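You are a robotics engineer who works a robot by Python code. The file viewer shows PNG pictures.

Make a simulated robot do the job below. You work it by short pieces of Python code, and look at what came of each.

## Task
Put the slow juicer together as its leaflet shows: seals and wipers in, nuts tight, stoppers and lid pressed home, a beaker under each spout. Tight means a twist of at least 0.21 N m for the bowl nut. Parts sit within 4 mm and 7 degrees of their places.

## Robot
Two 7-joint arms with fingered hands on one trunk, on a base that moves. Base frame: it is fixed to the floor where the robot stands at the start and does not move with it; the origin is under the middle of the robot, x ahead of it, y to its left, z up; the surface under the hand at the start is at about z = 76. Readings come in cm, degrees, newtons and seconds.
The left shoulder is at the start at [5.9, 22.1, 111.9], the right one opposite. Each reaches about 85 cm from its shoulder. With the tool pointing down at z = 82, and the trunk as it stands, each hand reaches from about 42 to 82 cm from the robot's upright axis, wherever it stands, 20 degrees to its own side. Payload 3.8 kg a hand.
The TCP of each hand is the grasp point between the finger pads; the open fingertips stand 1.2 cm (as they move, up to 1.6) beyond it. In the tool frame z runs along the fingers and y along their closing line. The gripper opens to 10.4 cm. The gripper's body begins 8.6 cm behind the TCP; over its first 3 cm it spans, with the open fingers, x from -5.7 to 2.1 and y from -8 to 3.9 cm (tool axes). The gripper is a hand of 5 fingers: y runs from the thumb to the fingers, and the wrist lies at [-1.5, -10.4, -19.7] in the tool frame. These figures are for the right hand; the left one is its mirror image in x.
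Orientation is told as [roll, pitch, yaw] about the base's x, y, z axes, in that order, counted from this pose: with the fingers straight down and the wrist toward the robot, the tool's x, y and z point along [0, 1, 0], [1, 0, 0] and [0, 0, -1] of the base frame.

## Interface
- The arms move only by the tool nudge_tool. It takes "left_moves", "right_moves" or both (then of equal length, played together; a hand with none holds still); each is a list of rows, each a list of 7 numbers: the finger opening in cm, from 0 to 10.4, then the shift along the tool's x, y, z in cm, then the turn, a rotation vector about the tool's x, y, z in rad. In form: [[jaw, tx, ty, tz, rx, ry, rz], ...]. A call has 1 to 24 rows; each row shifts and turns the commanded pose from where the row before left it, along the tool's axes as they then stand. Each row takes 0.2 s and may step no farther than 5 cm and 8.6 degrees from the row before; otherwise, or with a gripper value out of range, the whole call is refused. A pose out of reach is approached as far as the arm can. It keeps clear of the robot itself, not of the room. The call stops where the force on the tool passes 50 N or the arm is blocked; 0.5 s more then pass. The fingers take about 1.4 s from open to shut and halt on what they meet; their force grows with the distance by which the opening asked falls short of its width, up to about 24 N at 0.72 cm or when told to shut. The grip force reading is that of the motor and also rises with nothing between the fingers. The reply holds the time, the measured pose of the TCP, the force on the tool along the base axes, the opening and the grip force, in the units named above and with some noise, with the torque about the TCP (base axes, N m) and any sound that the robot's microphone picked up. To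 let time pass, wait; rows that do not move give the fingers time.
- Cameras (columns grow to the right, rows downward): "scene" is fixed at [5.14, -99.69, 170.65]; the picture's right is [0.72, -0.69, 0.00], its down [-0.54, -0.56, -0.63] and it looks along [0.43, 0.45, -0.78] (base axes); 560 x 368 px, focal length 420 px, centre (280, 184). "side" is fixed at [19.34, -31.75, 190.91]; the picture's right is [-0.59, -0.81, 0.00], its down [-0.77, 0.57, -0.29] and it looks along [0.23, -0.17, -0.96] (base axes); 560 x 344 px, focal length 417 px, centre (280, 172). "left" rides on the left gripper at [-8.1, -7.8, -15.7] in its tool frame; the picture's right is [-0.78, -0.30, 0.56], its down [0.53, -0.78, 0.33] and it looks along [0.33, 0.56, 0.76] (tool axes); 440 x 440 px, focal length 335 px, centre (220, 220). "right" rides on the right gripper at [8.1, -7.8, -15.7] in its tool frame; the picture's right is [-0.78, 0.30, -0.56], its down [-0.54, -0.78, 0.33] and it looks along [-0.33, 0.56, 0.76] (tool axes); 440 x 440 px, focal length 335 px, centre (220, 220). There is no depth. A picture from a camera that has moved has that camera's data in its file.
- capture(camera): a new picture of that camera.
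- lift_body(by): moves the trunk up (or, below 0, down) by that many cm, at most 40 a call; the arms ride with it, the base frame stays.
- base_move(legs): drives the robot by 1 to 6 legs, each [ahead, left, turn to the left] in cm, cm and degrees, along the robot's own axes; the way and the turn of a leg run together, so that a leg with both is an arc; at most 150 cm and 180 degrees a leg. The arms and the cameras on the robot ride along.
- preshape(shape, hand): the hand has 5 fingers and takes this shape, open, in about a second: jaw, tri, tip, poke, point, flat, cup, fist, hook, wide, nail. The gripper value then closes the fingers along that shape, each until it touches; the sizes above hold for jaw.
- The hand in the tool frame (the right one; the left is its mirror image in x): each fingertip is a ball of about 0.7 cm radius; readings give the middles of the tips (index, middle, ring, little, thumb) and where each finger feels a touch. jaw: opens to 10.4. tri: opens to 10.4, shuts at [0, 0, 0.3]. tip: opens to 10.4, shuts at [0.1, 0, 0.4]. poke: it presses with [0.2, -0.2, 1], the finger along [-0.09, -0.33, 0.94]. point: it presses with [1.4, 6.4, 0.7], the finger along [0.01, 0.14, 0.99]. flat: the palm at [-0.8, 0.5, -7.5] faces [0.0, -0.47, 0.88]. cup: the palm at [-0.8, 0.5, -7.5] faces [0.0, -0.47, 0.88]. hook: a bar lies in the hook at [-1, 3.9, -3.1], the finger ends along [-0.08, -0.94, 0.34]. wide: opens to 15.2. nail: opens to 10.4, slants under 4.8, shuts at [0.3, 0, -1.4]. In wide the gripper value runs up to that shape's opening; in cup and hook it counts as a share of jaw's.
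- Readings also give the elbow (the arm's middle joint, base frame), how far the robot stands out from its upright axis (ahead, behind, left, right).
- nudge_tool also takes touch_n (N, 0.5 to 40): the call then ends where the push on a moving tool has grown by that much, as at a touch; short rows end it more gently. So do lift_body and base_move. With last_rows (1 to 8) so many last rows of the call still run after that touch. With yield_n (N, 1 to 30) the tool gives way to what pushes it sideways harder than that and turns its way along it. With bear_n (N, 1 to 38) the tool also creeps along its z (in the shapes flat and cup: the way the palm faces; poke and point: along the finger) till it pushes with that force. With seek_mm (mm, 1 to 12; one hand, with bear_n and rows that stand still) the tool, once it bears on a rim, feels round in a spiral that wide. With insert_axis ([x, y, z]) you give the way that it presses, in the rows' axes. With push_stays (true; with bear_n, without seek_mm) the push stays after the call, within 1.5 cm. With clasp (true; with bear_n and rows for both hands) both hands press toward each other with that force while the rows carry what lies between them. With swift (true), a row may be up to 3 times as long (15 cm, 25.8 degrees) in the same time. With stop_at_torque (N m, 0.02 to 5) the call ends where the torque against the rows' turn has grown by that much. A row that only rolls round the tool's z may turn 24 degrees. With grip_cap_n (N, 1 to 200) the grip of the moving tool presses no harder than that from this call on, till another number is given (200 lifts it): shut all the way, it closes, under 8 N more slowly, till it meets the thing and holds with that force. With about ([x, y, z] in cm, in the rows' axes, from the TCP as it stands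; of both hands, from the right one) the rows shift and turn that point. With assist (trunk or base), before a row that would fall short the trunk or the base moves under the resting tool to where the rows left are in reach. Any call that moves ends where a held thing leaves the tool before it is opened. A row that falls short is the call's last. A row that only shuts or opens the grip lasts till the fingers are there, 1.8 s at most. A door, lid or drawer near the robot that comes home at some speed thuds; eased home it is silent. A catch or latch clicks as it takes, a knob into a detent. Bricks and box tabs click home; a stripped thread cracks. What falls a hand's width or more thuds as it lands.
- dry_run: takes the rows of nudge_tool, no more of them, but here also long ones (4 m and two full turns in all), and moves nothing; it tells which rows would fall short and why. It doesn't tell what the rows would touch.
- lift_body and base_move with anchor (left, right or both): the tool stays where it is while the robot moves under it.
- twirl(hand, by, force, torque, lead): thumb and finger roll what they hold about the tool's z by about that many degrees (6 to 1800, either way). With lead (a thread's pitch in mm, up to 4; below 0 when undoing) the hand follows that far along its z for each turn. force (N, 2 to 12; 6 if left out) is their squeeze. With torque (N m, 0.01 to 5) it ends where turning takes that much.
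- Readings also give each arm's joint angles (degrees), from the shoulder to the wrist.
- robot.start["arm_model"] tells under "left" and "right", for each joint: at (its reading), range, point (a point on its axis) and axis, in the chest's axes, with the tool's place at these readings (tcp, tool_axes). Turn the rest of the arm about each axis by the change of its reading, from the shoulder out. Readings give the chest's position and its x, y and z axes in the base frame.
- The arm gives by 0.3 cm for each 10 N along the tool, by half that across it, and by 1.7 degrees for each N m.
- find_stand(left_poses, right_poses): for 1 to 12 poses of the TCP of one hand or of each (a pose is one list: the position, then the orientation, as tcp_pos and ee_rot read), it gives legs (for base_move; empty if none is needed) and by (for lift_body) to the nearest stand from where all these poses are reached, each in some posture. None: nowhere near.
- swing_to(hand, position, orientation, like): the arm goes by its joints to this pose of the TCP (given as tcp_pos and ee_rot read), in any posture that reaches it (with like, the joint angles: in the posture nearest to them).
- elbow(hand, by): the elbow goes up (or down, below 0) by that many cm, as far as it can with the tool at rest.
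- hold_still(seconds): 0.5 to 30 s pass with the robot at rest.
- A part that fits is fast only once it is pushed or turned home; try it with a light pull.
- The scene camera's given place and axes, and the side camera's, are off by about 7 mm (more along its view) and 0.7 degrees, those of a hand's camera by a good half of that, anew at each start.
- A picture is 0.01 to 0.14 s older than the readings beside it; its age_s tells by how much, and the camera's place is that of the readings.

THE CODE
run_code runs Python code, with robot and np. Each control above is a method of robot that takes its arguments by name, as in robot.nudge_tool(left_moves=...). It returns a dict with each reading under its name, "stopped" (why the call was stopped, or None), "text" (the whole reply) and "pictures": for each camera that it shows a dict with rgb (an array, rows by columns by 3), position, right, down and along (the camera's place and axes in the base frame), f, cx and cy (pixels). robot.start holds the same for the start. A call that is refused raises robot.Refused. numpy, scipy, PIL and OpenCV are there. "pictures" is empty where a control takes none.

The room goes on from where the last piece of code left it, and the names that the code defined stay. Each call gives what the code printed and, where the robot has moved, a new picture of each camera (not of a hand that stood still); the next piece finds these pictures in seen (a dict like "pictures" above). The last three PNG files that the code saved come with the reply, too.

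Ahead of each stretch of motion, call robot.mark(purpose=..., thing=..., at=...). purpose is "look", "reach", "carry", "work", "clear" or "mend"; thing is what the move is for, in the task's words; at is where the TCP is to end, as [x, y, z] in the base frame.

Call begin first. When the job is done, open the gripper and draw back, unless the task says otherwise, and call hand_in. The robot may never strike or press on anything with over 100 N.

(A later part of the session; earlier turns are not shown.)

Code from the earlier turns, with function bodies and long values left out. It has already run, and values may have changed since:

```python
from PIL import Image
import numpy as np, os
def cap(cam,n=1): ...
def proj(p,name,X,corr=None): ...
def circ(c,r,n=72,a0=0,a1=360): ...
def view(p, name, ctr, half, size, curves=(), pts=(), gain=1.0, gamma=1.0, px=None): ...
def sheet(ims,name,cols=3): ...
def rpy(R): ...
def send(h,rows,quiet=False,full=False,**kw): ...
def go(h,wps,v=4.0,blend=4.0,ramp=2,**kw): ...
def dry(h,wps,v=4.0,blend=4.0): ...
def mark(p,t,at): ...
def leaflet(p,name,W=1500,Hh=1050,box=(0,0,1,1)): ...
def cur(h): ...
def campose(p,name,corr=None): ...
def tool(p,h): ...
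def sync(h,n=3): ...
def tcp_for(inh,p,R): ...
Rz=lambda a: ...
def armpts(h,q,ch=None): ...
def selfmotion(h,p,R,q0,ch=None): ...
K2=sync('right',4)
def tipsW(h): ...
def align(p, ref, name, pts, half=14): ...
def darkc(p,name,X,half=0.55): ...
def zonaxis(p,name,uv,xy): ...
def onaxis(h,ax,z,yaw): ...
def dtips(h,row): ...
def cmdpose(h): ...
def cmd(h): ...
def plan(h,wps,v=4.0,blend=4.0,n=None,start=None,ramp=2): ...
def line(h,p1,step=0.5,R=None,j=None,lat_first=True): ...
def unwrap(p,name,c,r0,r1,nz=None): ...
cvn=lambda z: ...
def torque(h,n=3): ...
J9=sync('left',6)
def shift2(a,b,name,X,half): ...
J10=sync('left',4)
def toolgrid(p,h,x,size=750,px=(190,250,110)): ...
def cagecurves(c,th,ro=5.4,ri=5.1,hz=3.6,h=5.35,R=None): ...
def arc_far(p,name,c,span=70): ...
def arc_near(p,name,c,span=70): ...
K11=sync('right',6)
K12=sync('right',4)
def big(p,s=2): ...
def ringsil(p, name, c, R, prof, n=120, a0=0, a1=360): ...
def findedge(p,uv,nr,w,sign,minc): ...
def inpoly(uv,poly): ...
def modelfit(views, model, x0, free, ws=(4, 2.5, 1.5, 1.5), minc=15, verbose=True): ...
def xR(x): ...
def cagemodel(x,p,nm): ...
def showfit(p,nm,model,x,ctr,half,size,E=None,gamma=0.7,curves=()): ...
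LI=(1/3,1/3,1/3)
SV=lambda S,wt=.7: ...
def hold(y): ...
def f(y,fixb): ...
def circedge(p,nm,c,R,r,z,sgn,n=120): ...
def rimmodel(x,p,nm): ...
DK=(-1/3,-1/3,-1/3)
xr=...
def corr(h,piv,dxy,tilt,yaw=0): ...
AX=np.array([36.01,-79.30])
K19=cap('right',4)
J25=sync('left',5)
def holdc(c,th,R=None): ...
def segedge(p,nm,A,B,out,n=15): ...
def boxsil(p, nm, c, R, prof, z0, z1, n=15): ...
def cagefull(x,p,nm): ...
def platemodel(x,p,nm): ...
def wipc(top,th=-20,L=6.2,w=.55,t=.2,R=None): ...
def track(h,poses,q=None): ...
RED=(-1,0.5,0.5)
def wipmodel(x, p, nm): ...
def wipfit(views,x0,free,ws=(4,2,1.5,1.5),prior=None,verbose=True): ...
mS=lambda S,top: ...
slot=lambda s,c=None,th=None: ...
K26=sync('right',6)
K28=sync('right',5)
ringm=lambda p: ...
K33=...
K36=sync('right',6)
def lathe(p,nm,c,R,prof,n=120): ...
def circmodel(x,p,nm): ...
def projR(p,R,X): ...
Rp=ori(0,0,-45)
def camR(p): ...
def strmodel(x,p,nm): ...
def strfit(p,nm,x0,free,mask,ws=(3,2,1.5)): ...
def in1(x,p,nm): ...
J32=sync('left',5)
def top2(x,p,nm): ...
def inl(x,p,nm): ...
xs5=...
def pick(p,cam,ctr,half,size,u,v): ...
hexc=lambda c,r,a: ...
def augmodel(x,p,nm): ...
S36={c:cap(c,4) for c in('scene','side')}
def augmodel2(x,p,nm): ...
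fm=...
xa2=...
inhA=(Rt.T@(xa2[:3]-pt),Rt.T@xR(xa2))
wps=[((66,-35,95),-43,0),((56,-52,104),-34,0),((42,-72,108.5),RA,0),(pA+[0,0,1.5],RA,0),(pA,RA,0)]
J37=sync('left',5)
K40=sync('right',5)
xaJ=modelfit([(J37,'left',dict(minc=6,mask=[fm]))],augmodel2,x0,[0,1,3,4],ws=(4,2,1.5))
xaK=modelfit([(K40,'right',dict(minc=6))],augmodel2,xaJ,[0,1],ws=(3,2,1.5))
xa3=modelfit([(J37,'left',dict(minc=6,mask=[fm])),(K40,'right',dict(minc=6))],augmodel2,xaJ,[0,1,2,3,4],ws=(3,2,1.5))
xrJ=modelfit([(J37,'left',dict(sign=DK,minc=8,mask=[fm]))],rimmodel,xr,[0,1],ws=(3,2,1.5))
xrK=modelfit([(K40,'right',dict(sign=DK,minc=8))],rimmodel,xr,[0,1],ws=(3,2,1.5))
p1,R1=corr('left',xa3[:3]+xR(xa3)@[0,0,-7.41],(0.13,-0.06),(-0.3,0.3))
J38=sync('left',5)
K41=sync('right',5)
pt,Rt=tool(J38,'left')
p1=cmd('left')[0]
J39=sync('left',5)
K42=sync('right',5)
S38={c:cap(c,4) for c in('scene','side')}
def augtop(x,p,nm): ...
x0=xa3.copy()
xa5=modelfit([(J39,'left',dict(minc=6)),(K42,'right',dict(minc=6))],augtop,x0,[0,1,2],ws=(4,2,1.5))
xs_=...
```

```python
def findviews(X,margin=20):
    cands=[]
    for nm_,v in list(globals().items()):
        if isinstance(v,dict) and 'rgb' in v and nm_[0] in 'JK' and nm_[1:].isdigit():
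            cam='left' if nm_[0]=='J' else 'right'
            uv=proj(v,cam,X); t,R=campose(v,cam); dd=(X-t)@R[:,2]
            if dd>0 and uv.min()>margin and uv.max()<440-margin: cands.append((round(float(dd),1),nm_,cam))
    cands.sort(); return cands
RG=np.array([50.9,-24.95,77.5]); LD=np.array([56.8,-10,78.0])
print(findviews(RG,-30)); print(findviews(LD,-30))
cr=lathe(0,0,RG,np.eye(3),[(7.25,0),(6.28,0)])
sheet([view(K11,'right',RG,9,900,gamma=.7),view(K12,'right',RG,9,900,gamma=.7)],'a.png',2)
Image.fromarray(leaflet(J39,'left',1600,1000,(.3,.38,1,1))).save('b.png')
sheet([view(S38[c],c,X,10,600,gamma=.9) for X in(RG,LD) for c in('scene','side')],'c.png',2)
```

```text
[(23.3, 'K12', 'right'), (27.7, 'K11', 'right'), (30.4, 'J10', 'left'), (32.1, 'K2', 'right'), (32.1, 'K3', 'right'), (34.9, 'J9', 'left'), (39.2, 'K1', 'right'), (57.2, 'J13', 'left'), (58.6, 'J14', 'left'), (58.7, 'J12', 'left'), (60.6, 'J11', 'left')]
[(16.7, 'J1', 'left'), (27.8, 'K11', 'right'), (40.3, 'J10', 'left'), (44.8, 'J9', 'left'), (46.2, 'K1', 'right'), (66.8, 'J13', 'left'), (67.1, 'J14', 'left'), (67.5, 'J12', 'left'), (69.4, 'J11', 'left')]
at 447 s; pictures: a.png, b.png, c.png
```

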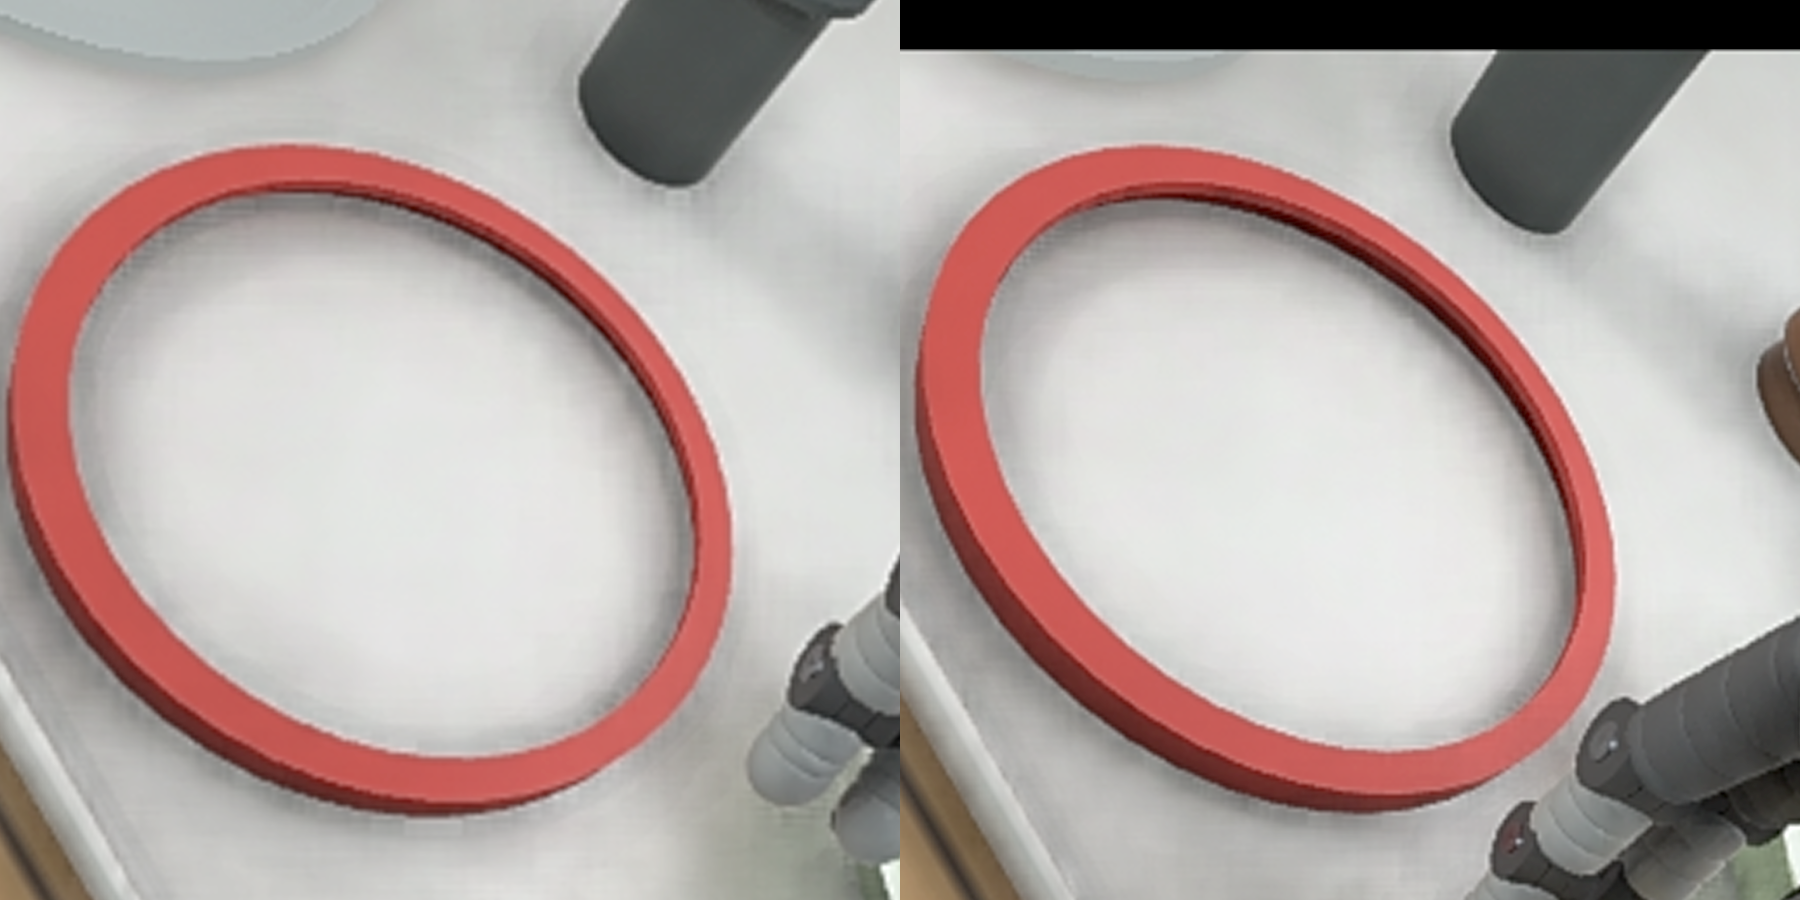

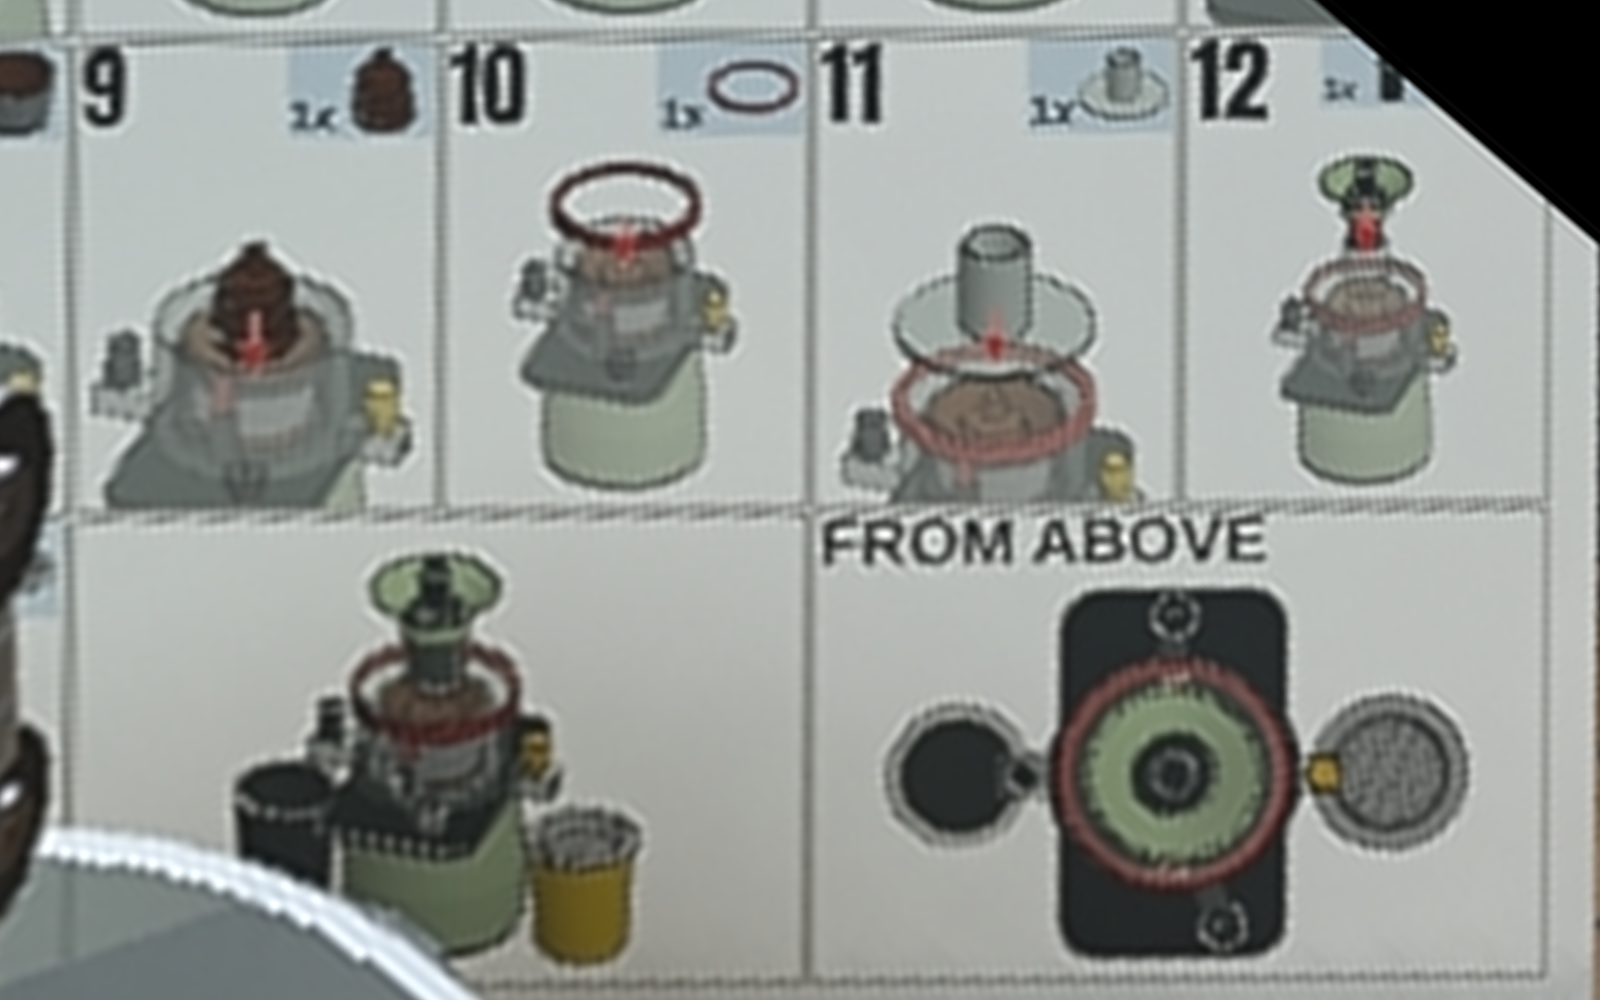

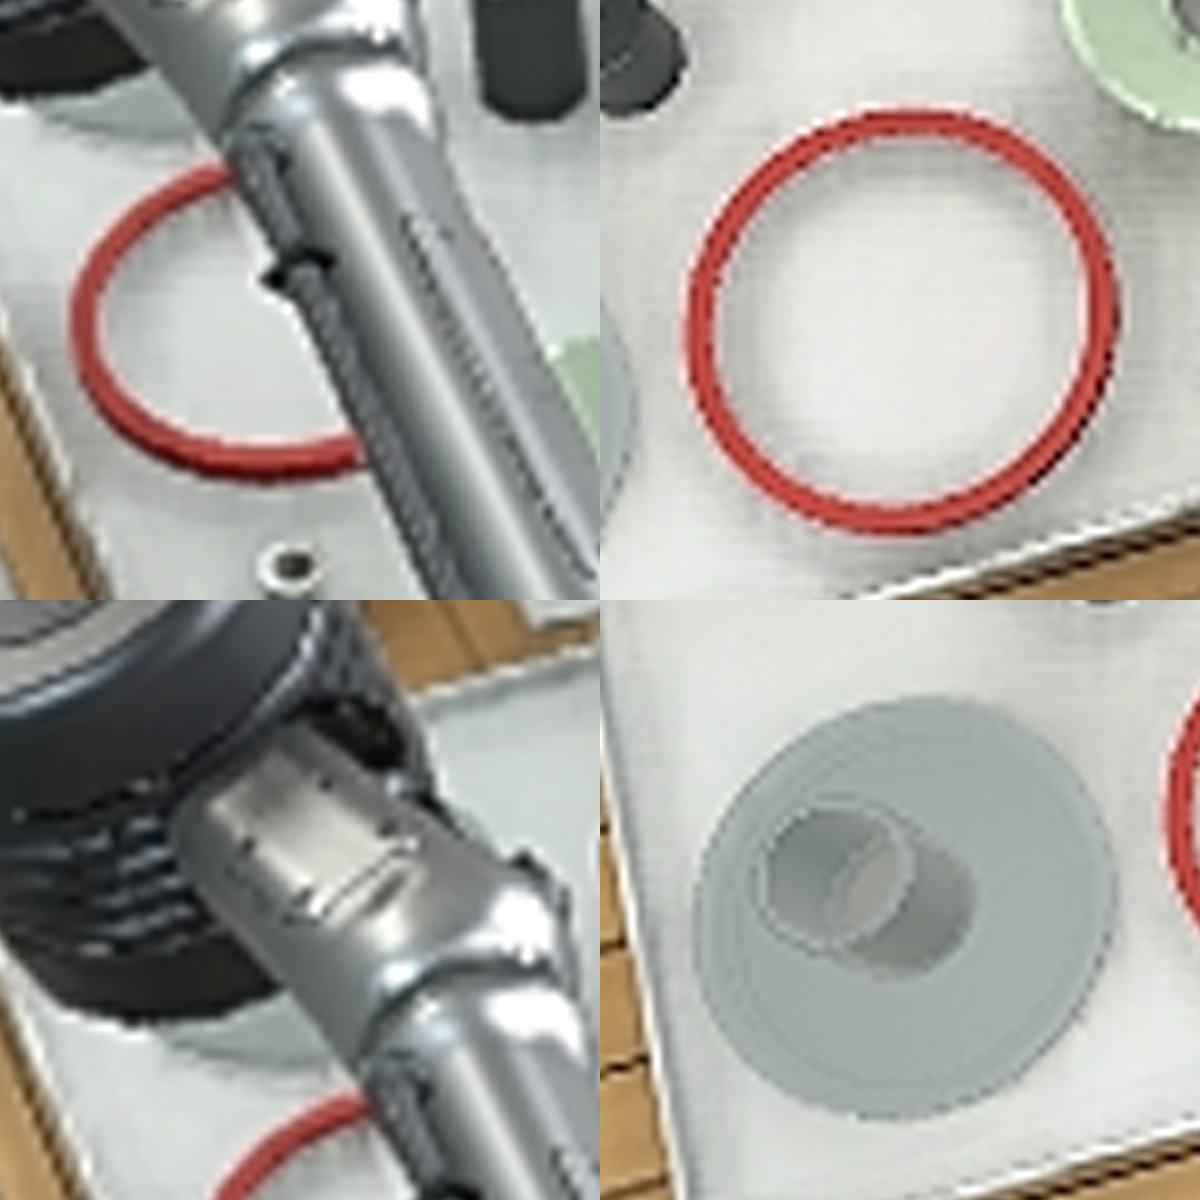

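```python
def ringmodel(x,p,nm):
    R=xR(x); ro,ri,H,rs,hf=x[5:10]
    return ringsil(p,nm,x[:3],R,[(ro,0),(ri,0),(ro,-H),(rs,-H),(ri,-hf)],n=150)
xg=modelfit([(K11,'right',dict(sign=RED)),(K12,'right',dict(sign=RED)),(J10,'left',dict(sign=RED)),(J9,'left',dict(sign=RED)),(K2,'right',dict(sign=RED))],ringmodel,[*RG,0,0,7.25,6.28,1.1,6.75,0.3],[0,1,2,5,6,7,8],ws=(3,2,1.5,1.5))
xg2=modelfit([(S38['side'],'side',dict(sign=RED,ws=.6)),(S36['scene'],'scene',dict(sign=RED,ws=.6))],ringmodel,xg,[0,1])
cvs=lathe(0,0,xg[:3],np.eye(3),[(xg[6],0),(xg[6],-.3),(xg[8],-xg[7]),(xg[5],-xg[7])])
sheet([showfit(K12,'right',ringmodel,xg,RG,9,900),view(K12,'right',RG+[5,0,0],3,900,cvs,gamma=.6)],'a.png',2)
```

```text
[ 50.4  -24.74  77.46   0.     0.     7.11   6.28   0.04   6.26   0.3 ] n 793 med 0.29
[ 50.48 -24.65  77.46   0.     0.     7.11   6.28   0.04   6.26   0.3 ] n 555 med 0.13
at 447 s; pictures: a.png
```

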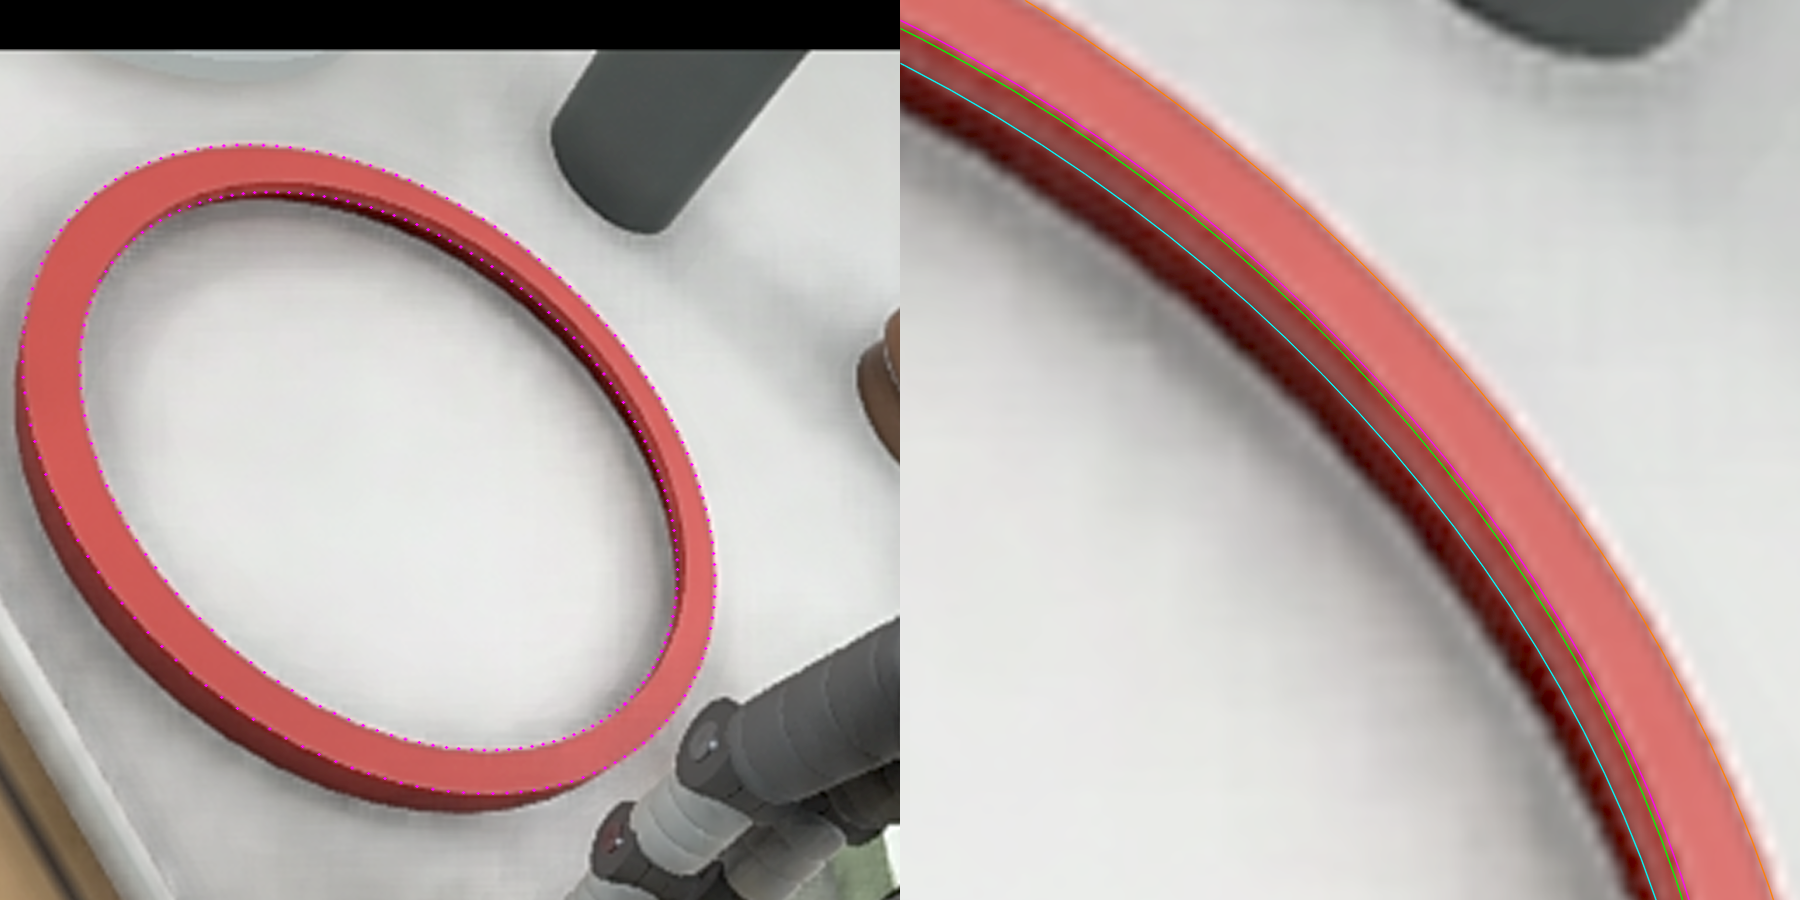

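```python
xg[7:9]=1.06,6.75
xg=modelfit([(K11,'right',dict(sign=(0,.5,.5))),(K12,'right',dict(sign=(0,.5,.5)))],ringmodel,xg,[0,1,5,6,8],ws=(3,2,1.5,1.5))
RG=np.array([50.45,-24.7,77.46])
tp=RG-Rp@np.array([0,-0.12,0]); tp[2]=77.55
mark('reach','ring seal',tp)
wps=[((43,-68,103),-27,4),((52,-42,93),-42,7),(tp+[0,0,6.5],-45,8.4),(tp+[0,0,3],-45,8.4)]
d=dry('left',wps,v=4)
if 'every row' in d['text']:
    r=go('left',wps,v=4,blend=4,full=True)
    J40=sync('left',5)
    hmT=[(0,150),(140,145),(225,185),(225,225),(165,235),(165,255),(210,310),(275,350),(280,410),(0,440)]
    xg1=modelfit([(J40,'left',dict(sign=(0,.5,.5),mask=[hmT]))],ringmodel,xg,[0,1],ws=(3,2,1.5))
    Image.fromarray(showfit(J40,'left',ringmodel,xg1,RG,10,900)).save('a.png')
    print(cmd('left')[0]-tool(J40,'left')[0])
```

```text
[ 50.39 -24.74  77.46   0.     0.     7.1    6.27   1.06   6.77   0.3 ] n 600 med 0.24
19 rows: every row is in reach
t 451.4 stopped: None
  left pos [50.4, -24.71, 80.53] rot [0.1, 0.0, -44.9] F [0.1, 0.1, -0.4] T [-0.02, -0.01, 0.02] open 8.33 grip 0.1
   q [87.6, 106.4, -100.1, 130.5, 71.9, -33.9, 9.0] elbow [22.07, 5.39, 111.8]
   tips [[-1.0, 4.92, 0.4], [0.82, 4.89, 0.41], [2.49, -0.64, -5.56], [3.57, -0.77, -6.13], [0.05, -5.01, 0.33]]
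   | left joints allow a turn about the tool's z of: [190.0, -140.0]
[ 50.45 -24.66  77.46   0.     0.     7.1    6.27   1.06   6.77   0.3 ] n 179 med 0.25
[ 0.12 -0.09  0.  ]
at 451 s; pictures: scene, left, side, a.png
```

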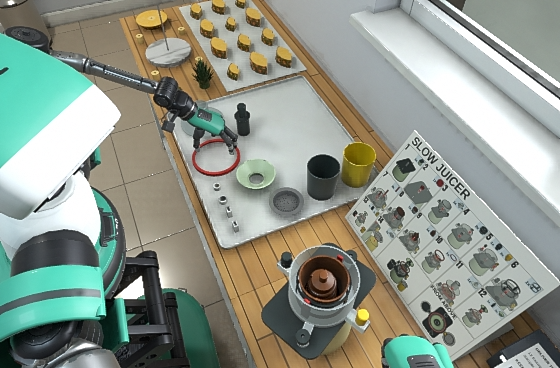

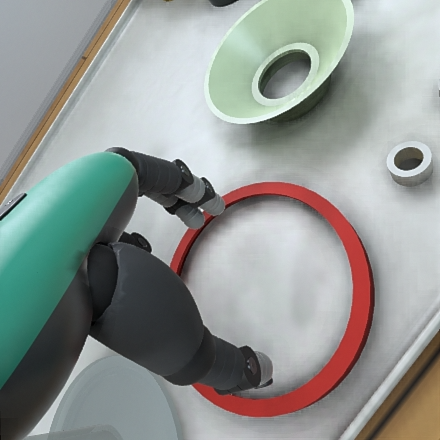

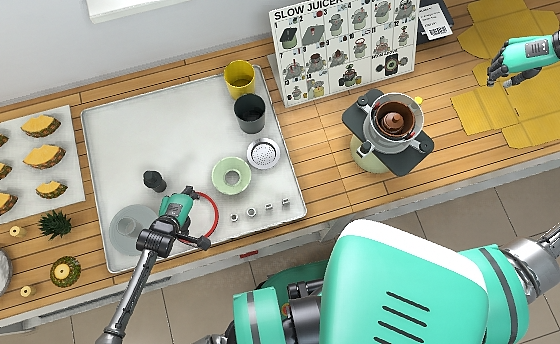

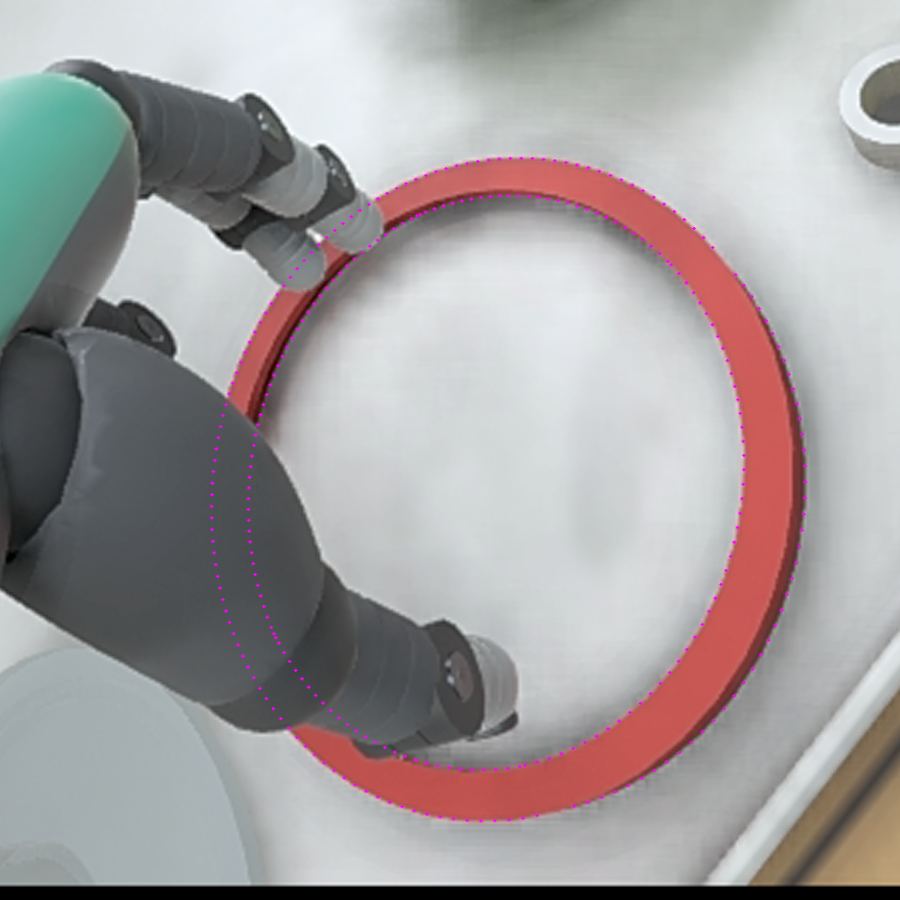

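```python
tp=xg1[:3]-Rp@np.array([-0.03,-0.1,0])+np.r_[(cmd('left')[0]-tool(J40,'left')[0])[:2],0]; tp[2]=77.58
r=go('left',[(tp,-45,8.6)],v=0.8,full=True)
r=send('left',[[9.4,0,0,0,0,0,0],[10.4,0,0,0,0,0,0],[10.4,0,0,0,0,0,0]],grip_cap_n=200,full=True)
J41=sync('left',3)
mark('carry','ring seal',(36,-79.3,98.8))
r=send('left',[[10.4,0,0,-d,0,0,0] for d in(0.2,0.4,0.6,0.5,0.3)],full=True)
J42=sync('left',4); S39={c:cap(c,4) for c in('scene','side')}
x0=xg1.copy(); x0[2]+=tool(J42,'left')[0][2]-tool(J41,'left')[0][2]
sheet([showfit(J41,'left',ringmodel,xg1,RG,10,800),showfit(J42,'left',ringmodel,x0,x0[:3],10,800)],'a.png',2)
```

```text
t 452.9 stopped: None
  left pos [50.54, -24.83, 77.64] rot [0.2, -0.1, -45.1] F [0.0, -0.6, 0.5] T [-0.06, -0.06, 0.0] open 8.47 grip 0.1
   q [85.4, 103.3, -103.0, 127.7, 66.6, -29.5, 12.5] elbow [23.59, 5.33, 111.1]
   tips [[-0.86, 5.06, 0.36], [0.77, 5.04, 0.33], [2.49, -0.64, -5.56], [3.57, -0.77, -6.13], [0.04, -5.09, 0.26]]
   | left_touch: [-, [1.09, 5.25, 0.86], -, -, -]
   | left joints allow a turn about the tool's z of: [0.0, -140.0]
t 459.0 stopped: None
  left pos [50.53, -24.82, 77.67] rot [0.2, -0.3, -44.9] F [-0.3, 0.7, 2.0] T [-0.08, -0.13, 0.02] open 9.7 grip 0.1
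   q [85.4, 103.5, -103.1, 127.8, 66.5, -29.3, 12.6] elbow [23.59, 5.33, 111.1]
   tips [[-0.89, 5.85, 0.31], [0.77, 5.69, 0.54], [2.49, -0.64, -5.56], [3.57, -0.77, -6.13], [0.07, -5.34, 0.3]]
   | left_mean force: [-0.13, 0.32, 1.93]
   | left_touch: [[-1.3, 6.4, 0.17], [0.84, 6.48, 0.16], -, -, [-0.37, -6.0, 0.28]]
   | right_mean force: [0.0, 0.05, 0.05]
   | left joints allow a turn about the tool's z of: [0.0, -140.0]
t 461.3 stopped: None
  left pos [50.71, -24.7, 79.54] rot [0.1, 0.0, -44.8] F [0.4, 0.5, 0.0] T [0.0, -0.01, -0.01] open 9.72 grip 0.1
   q [86.0, 105.1, -100.2, 129.4, 70.3, -32.3, 10.2] elbow [22.92, 5.22, 111.86]
   tips [[-0.95, 5.51, 0.37], [0.91, 5.51, 0.41], [2.49, -0.64, -5.56], [3.57, -0.77, -6.13], [-0.05, -5.52, 0.33]]
   | left_touch: [-, [0.91, 6.34, 0.25], -, -, [-0.35, -6.22, 0.24]]
   | left joints allow a turn about the tool's z of: [190.0, -140.0]
at 467 s; pictures: scene, left, side, a.png
```

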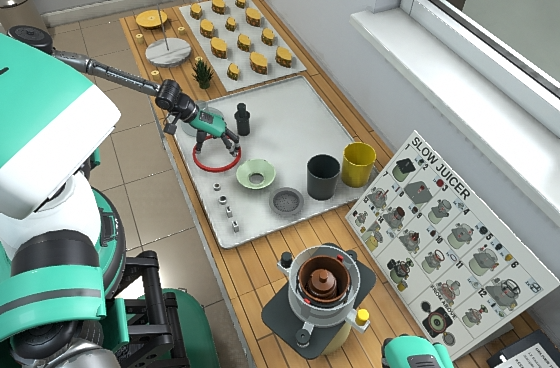

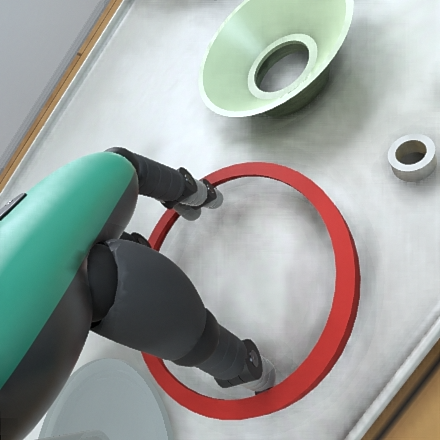

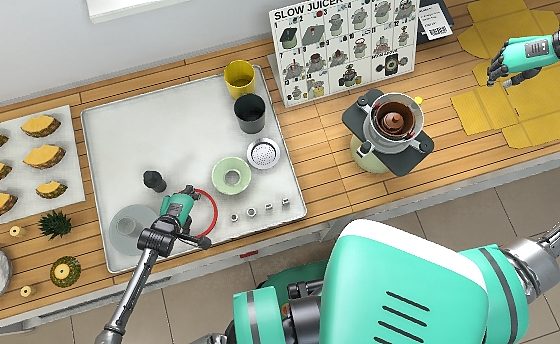

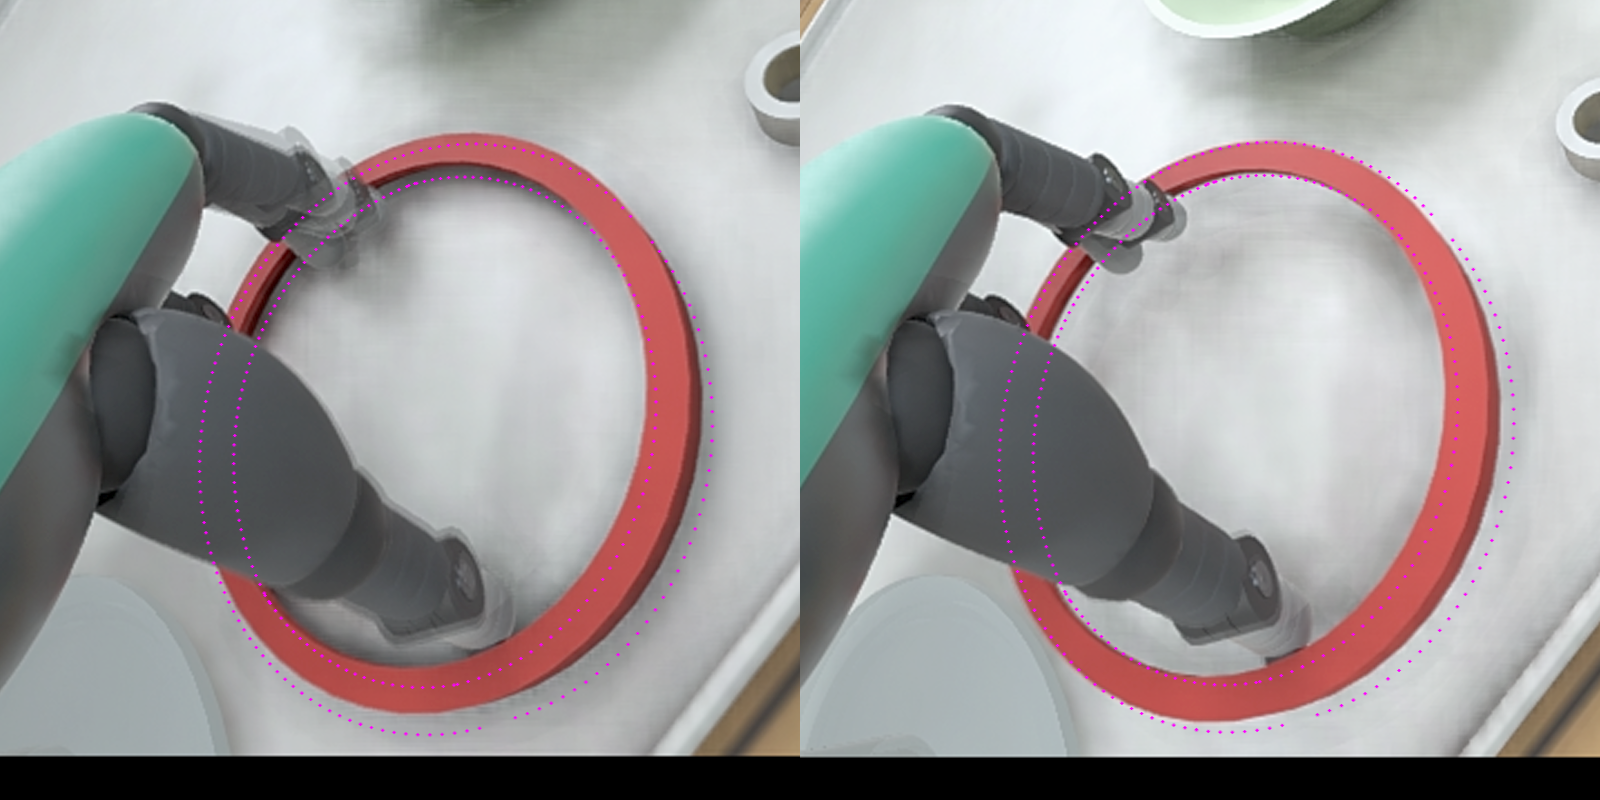

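```python
RS=(0,.5,.5)
hmT=[(0,150),(140,145),(225,180),(225,222),(165,230),(160,255),(210,310),(278,350),(278,392),(215,395),(130,355),(0,440)]
x0=xg1.copy(); x0[:3]=(50.9,-24.8,79.4)
xg2=modelfit([(J42,'left',dict(sign=RS,mask=[hmT]))],ringmodel,x0,[0,1,2,3,4],ws=(8,5,3,2,1.5))
J43=sync('left',1)
xg3=modelfit([(J43,'left',dict(sign=RS,mask=[hmT]))],ringmodel,xg2,[0,1,2,3,4],ws=(3,2,1.5))
for J,x_ in((J42,xg2),(J43,xg3)):
    pt,Rt=tool(J,'left'); print(Rt.T@(x_[:3]-pt),Rt.T@xR(x_)[:,2])
inhG=(Rt.T@(xg3[:3]-pt),Rt.T@xR(xg3))
sheet([showfit(J42,'left',ringmodel,xg2,x0[:3],10,800),showfit(J43,'left',ringmodel,xg3,x0[:3],10,800)],'a.png',2)
```

```text
[ 50.72 -24.73  79.32   1.19   0.33   7.1    6.27   1.06   6.77   0.3 ] n 193 med 0.13
[ 50.88 -24.83  79.29   1.4   -0.42   7.1    6.27   1.06   6.77   0.3 ] n 189 med 0.13
[ 0.   -0.01  0.2 ] [-0.01  0.02 -1.  ]
[0.04 0.17 0.23] [-0.02  0.01 -1.  ]
at 467 s; pictures: a.png
```

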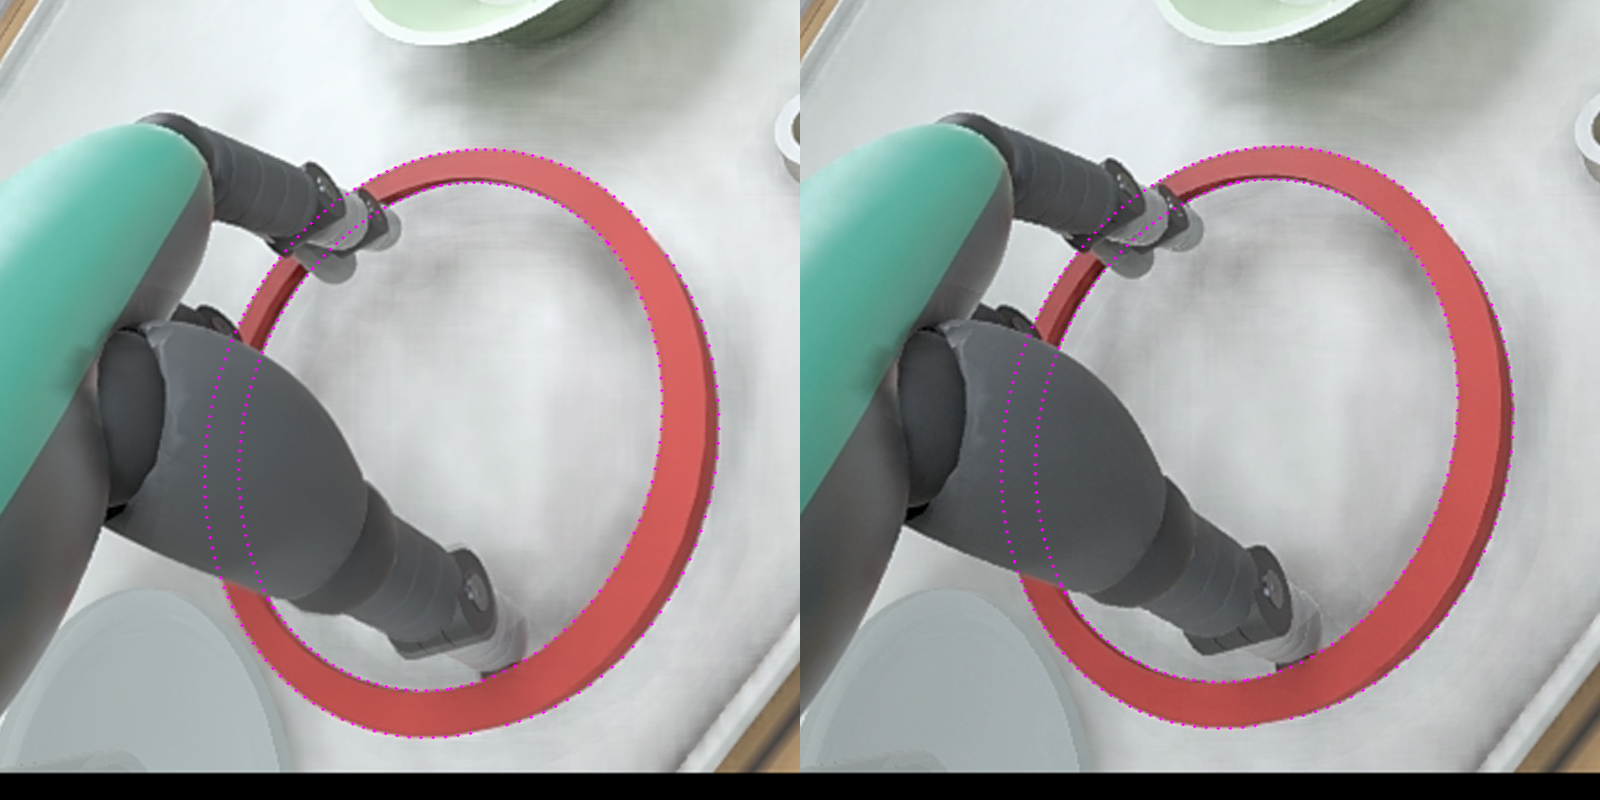

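```python
AX=np.array([36.08,-79.33])
inhG=(np.array([0.02,0.08,0.22]),inhG[1])
pA,RA=tcp_for(inhG,(*AX,100.6),Rz(0)); print(pA,rpy(RA))
wps=[((51.5,-27,87),None,10.4),((52,-43,97),None,10.4),((43,-68,103),RA,10.4),(pA+[0,0,1.6],RA,10.4),(pA,RA,10.4)]
rows=plan('left',wps,n=24,blend=4,ramp=3)
d=robot.dry_run(left_moves=rows); print(d['text'].split('\n')[0])
if 'every row' in d['text']:
    r=send('left',rows,full=True)
    J44=sync('left',1); K43=sync('right',1)
    pt,Rt=tool(J44,'left'); x0=xg3.copy(); x0[:3]=pt+Rt@inhG[0]; x0[3:5]=0
    xgJ=modelfit([(J44,'left',dict(sign=(1,0,0) and None,mask=[hmT]))],ringmodel,x0,[0,1,2,3,4],ws=(4,3,2,1.5))
    xgK=modelfit([(K43,'right',{})],ringmodel,xgJ,[0,1],ws=(3,2,1.5))
    xg4=modelfit([(J44,'left',dict(mask=[hmT])),(K43,'right',{})],ringmodel,xgJ,[0,1,2,3,4],ws=(2,1.5))
    sheet([showfit(J44,'left',ringmodel,xg4,(*AX,99),10,900,curves=[circ((*AX,98.37),6.6),circ((*AX,97.45),4.72)]),showfit(K43,'right',ringmodel,xg4,(*AX,99),10,900,curves=[circ((*AX,98.37),6.6)])],'a.png',2)
```

```text
[ 36.01 -79.28 100.82] [ -1.14  -0.6  -44.83]
every row is in reach
t 472.4 stopped: None
  left pos [36.11, -79.25, 100.9] rot [-1.1, -0.7, -44.9] F [-1.1, -0.2, -0.2] T [0.0, -0.01, -0.02] open 9.78 grip 0.1
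   q [112.5, -3.1, -88.1, 83.0, 67.8, -77.0, 69.7] elbow [39.1, -38.56, 118.29]
   tips [[-0.93, 5.93, 0.31], [0.9, 5.96, 0.37], [2.49, -0.64, -5.56], [3.57, -0.77, -6.13], [0.03, -5.23, 0.39]]
   | left_touch: [[-1.4, 6.45, 0.74], [1.05, 6.62, 0.15], -, -, [-0.28, -5.91, 0.34]]
   | left joints allow a turn about the tool's z of: [110.0, -50.0]
[ 36.39 -79.49 100.72   2.73  -1.48   7.1    6.27   1.06   6.77   0.3 ] n 177 med 0.17
[ 36.27 -79.69 100.72   2.73  -1.48   7.1    6.27   1.06   6.77   0.3 ] n 224 med 0.31
[ 36.39 -79.48 100.68   2.43  -0.99   7.1    6.27   1.06   6.77   0.3 ] n 309 med 0.3
at 474 s; pictures: scene, left, side, a.png
```

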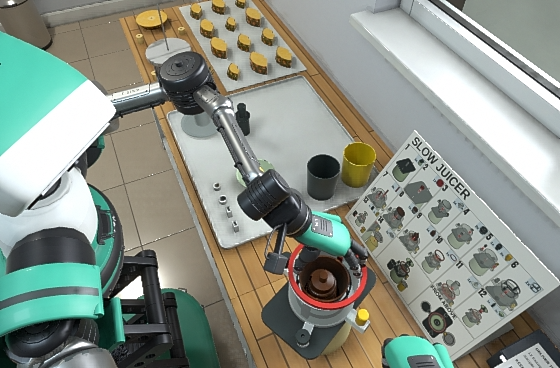

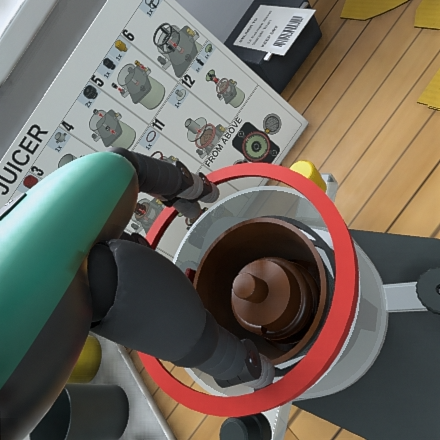

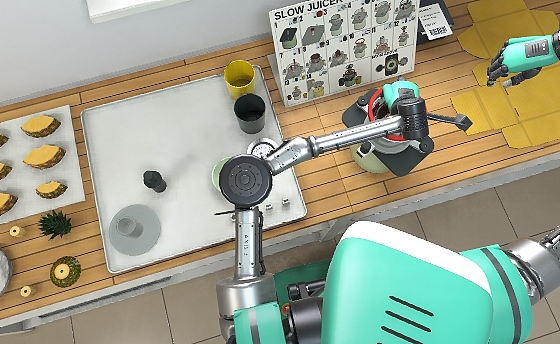

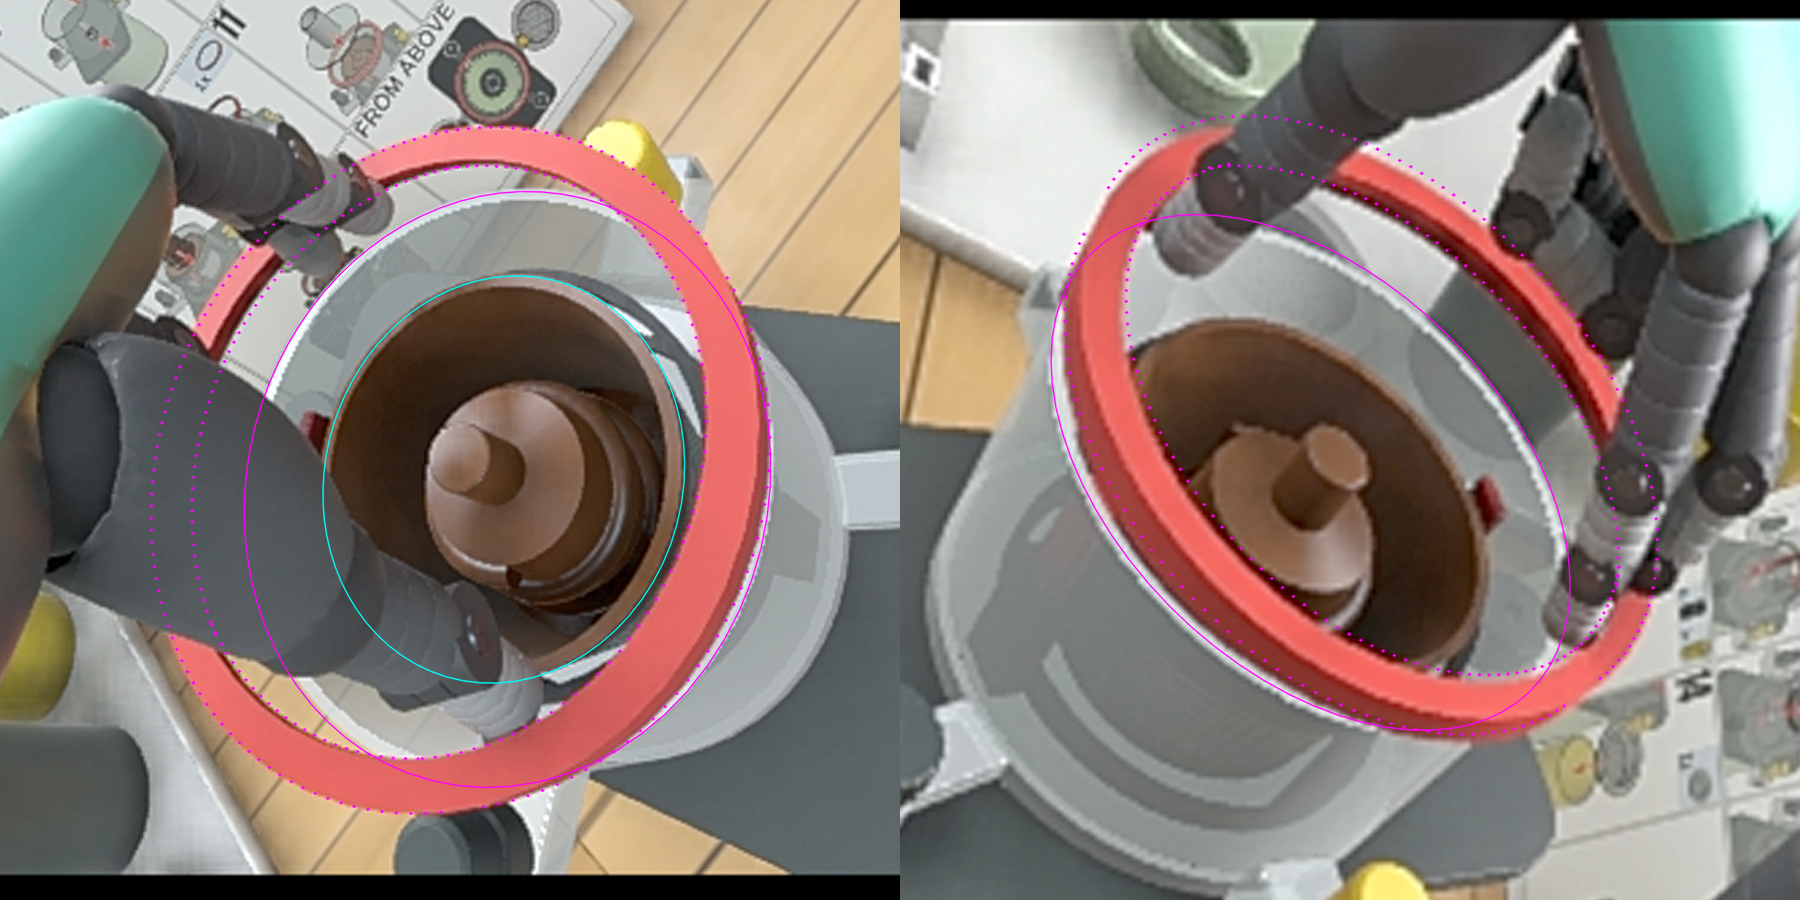

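```python
Q=[]
for i in range(4):
    r=robot.capture(camera='left'); p=r['pictures']['left']; p['dp']=np.zeros(3); Q.append((r.get('t'),p))
for t_,p in Q:
    x_=modelfit([(p,'left',dict(mask=[hmT]))],ringmodel,xgJ,[0,1,2,3,4],ws=(5,3,2,1.5),verbose=False); print(t_,np.round(x_[:5],2))
K44=sync('right',1); J45=Q[-1][1]
xgK=modelfit([(K44,'right',{})],ringmodel,x_,[0,1,2,3,4],ws=(6,4,2,1.5))
xrJ=modelfit([(J45,'left',dict(sign=DK,minc=8,mask=[hmT]))],rimmodel,xr,[0,1],ws=(3,2,1.5))
xsJ=modelfit([(J45,'left',dict(minc=8,sign=LI,mask=[hmT]))],inl,xs5,[0,1],ws=(3,2,1.2))
xrK=modelfit([(K44,'right',dict(sign=DK,minc=8))],rimmodel,xr,[0,1],ws=(3,2,1.5))
sheet([showfit(J45,'left',ringmodel,x_,(*AX,99),10,900,curves=[circ((*xrJ[:2],98.37),6.6)]),showfit(K44,'right',ringmodel,xgK,(*AX,99),10,900,curves=[circ((*xrK[:2],98.37),6.6)])],'a.png',2)
```

```text
None [ 36.39 -79.32 100.66   5.34  -3.57]
None [ 36.39 -79.32 100.66   5.34  -3.55]
None [ 36.39 -79.32 100.66   5.33  -3.57]
None [ 36.39 -79.32 100.66   5.33  -3.55]
[ 36.38 -79.35 100.55   5.22  -3.89   7.1    6.27   1.06   6.77   0.3 ] n 214 med 0.23
[ 36.08 -79.46  98.37   0.     0.     6.61   6.28] n 79 med 0.24
[ 36.21 -79.37  97.44  -0.2   -0.32   4.43] n 83 med 0.08
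[ 36.02 -79.51  98.37   0.     0.     6.61   6.28] n 157 med 0.24
at 475 s; pictures: a.png
```

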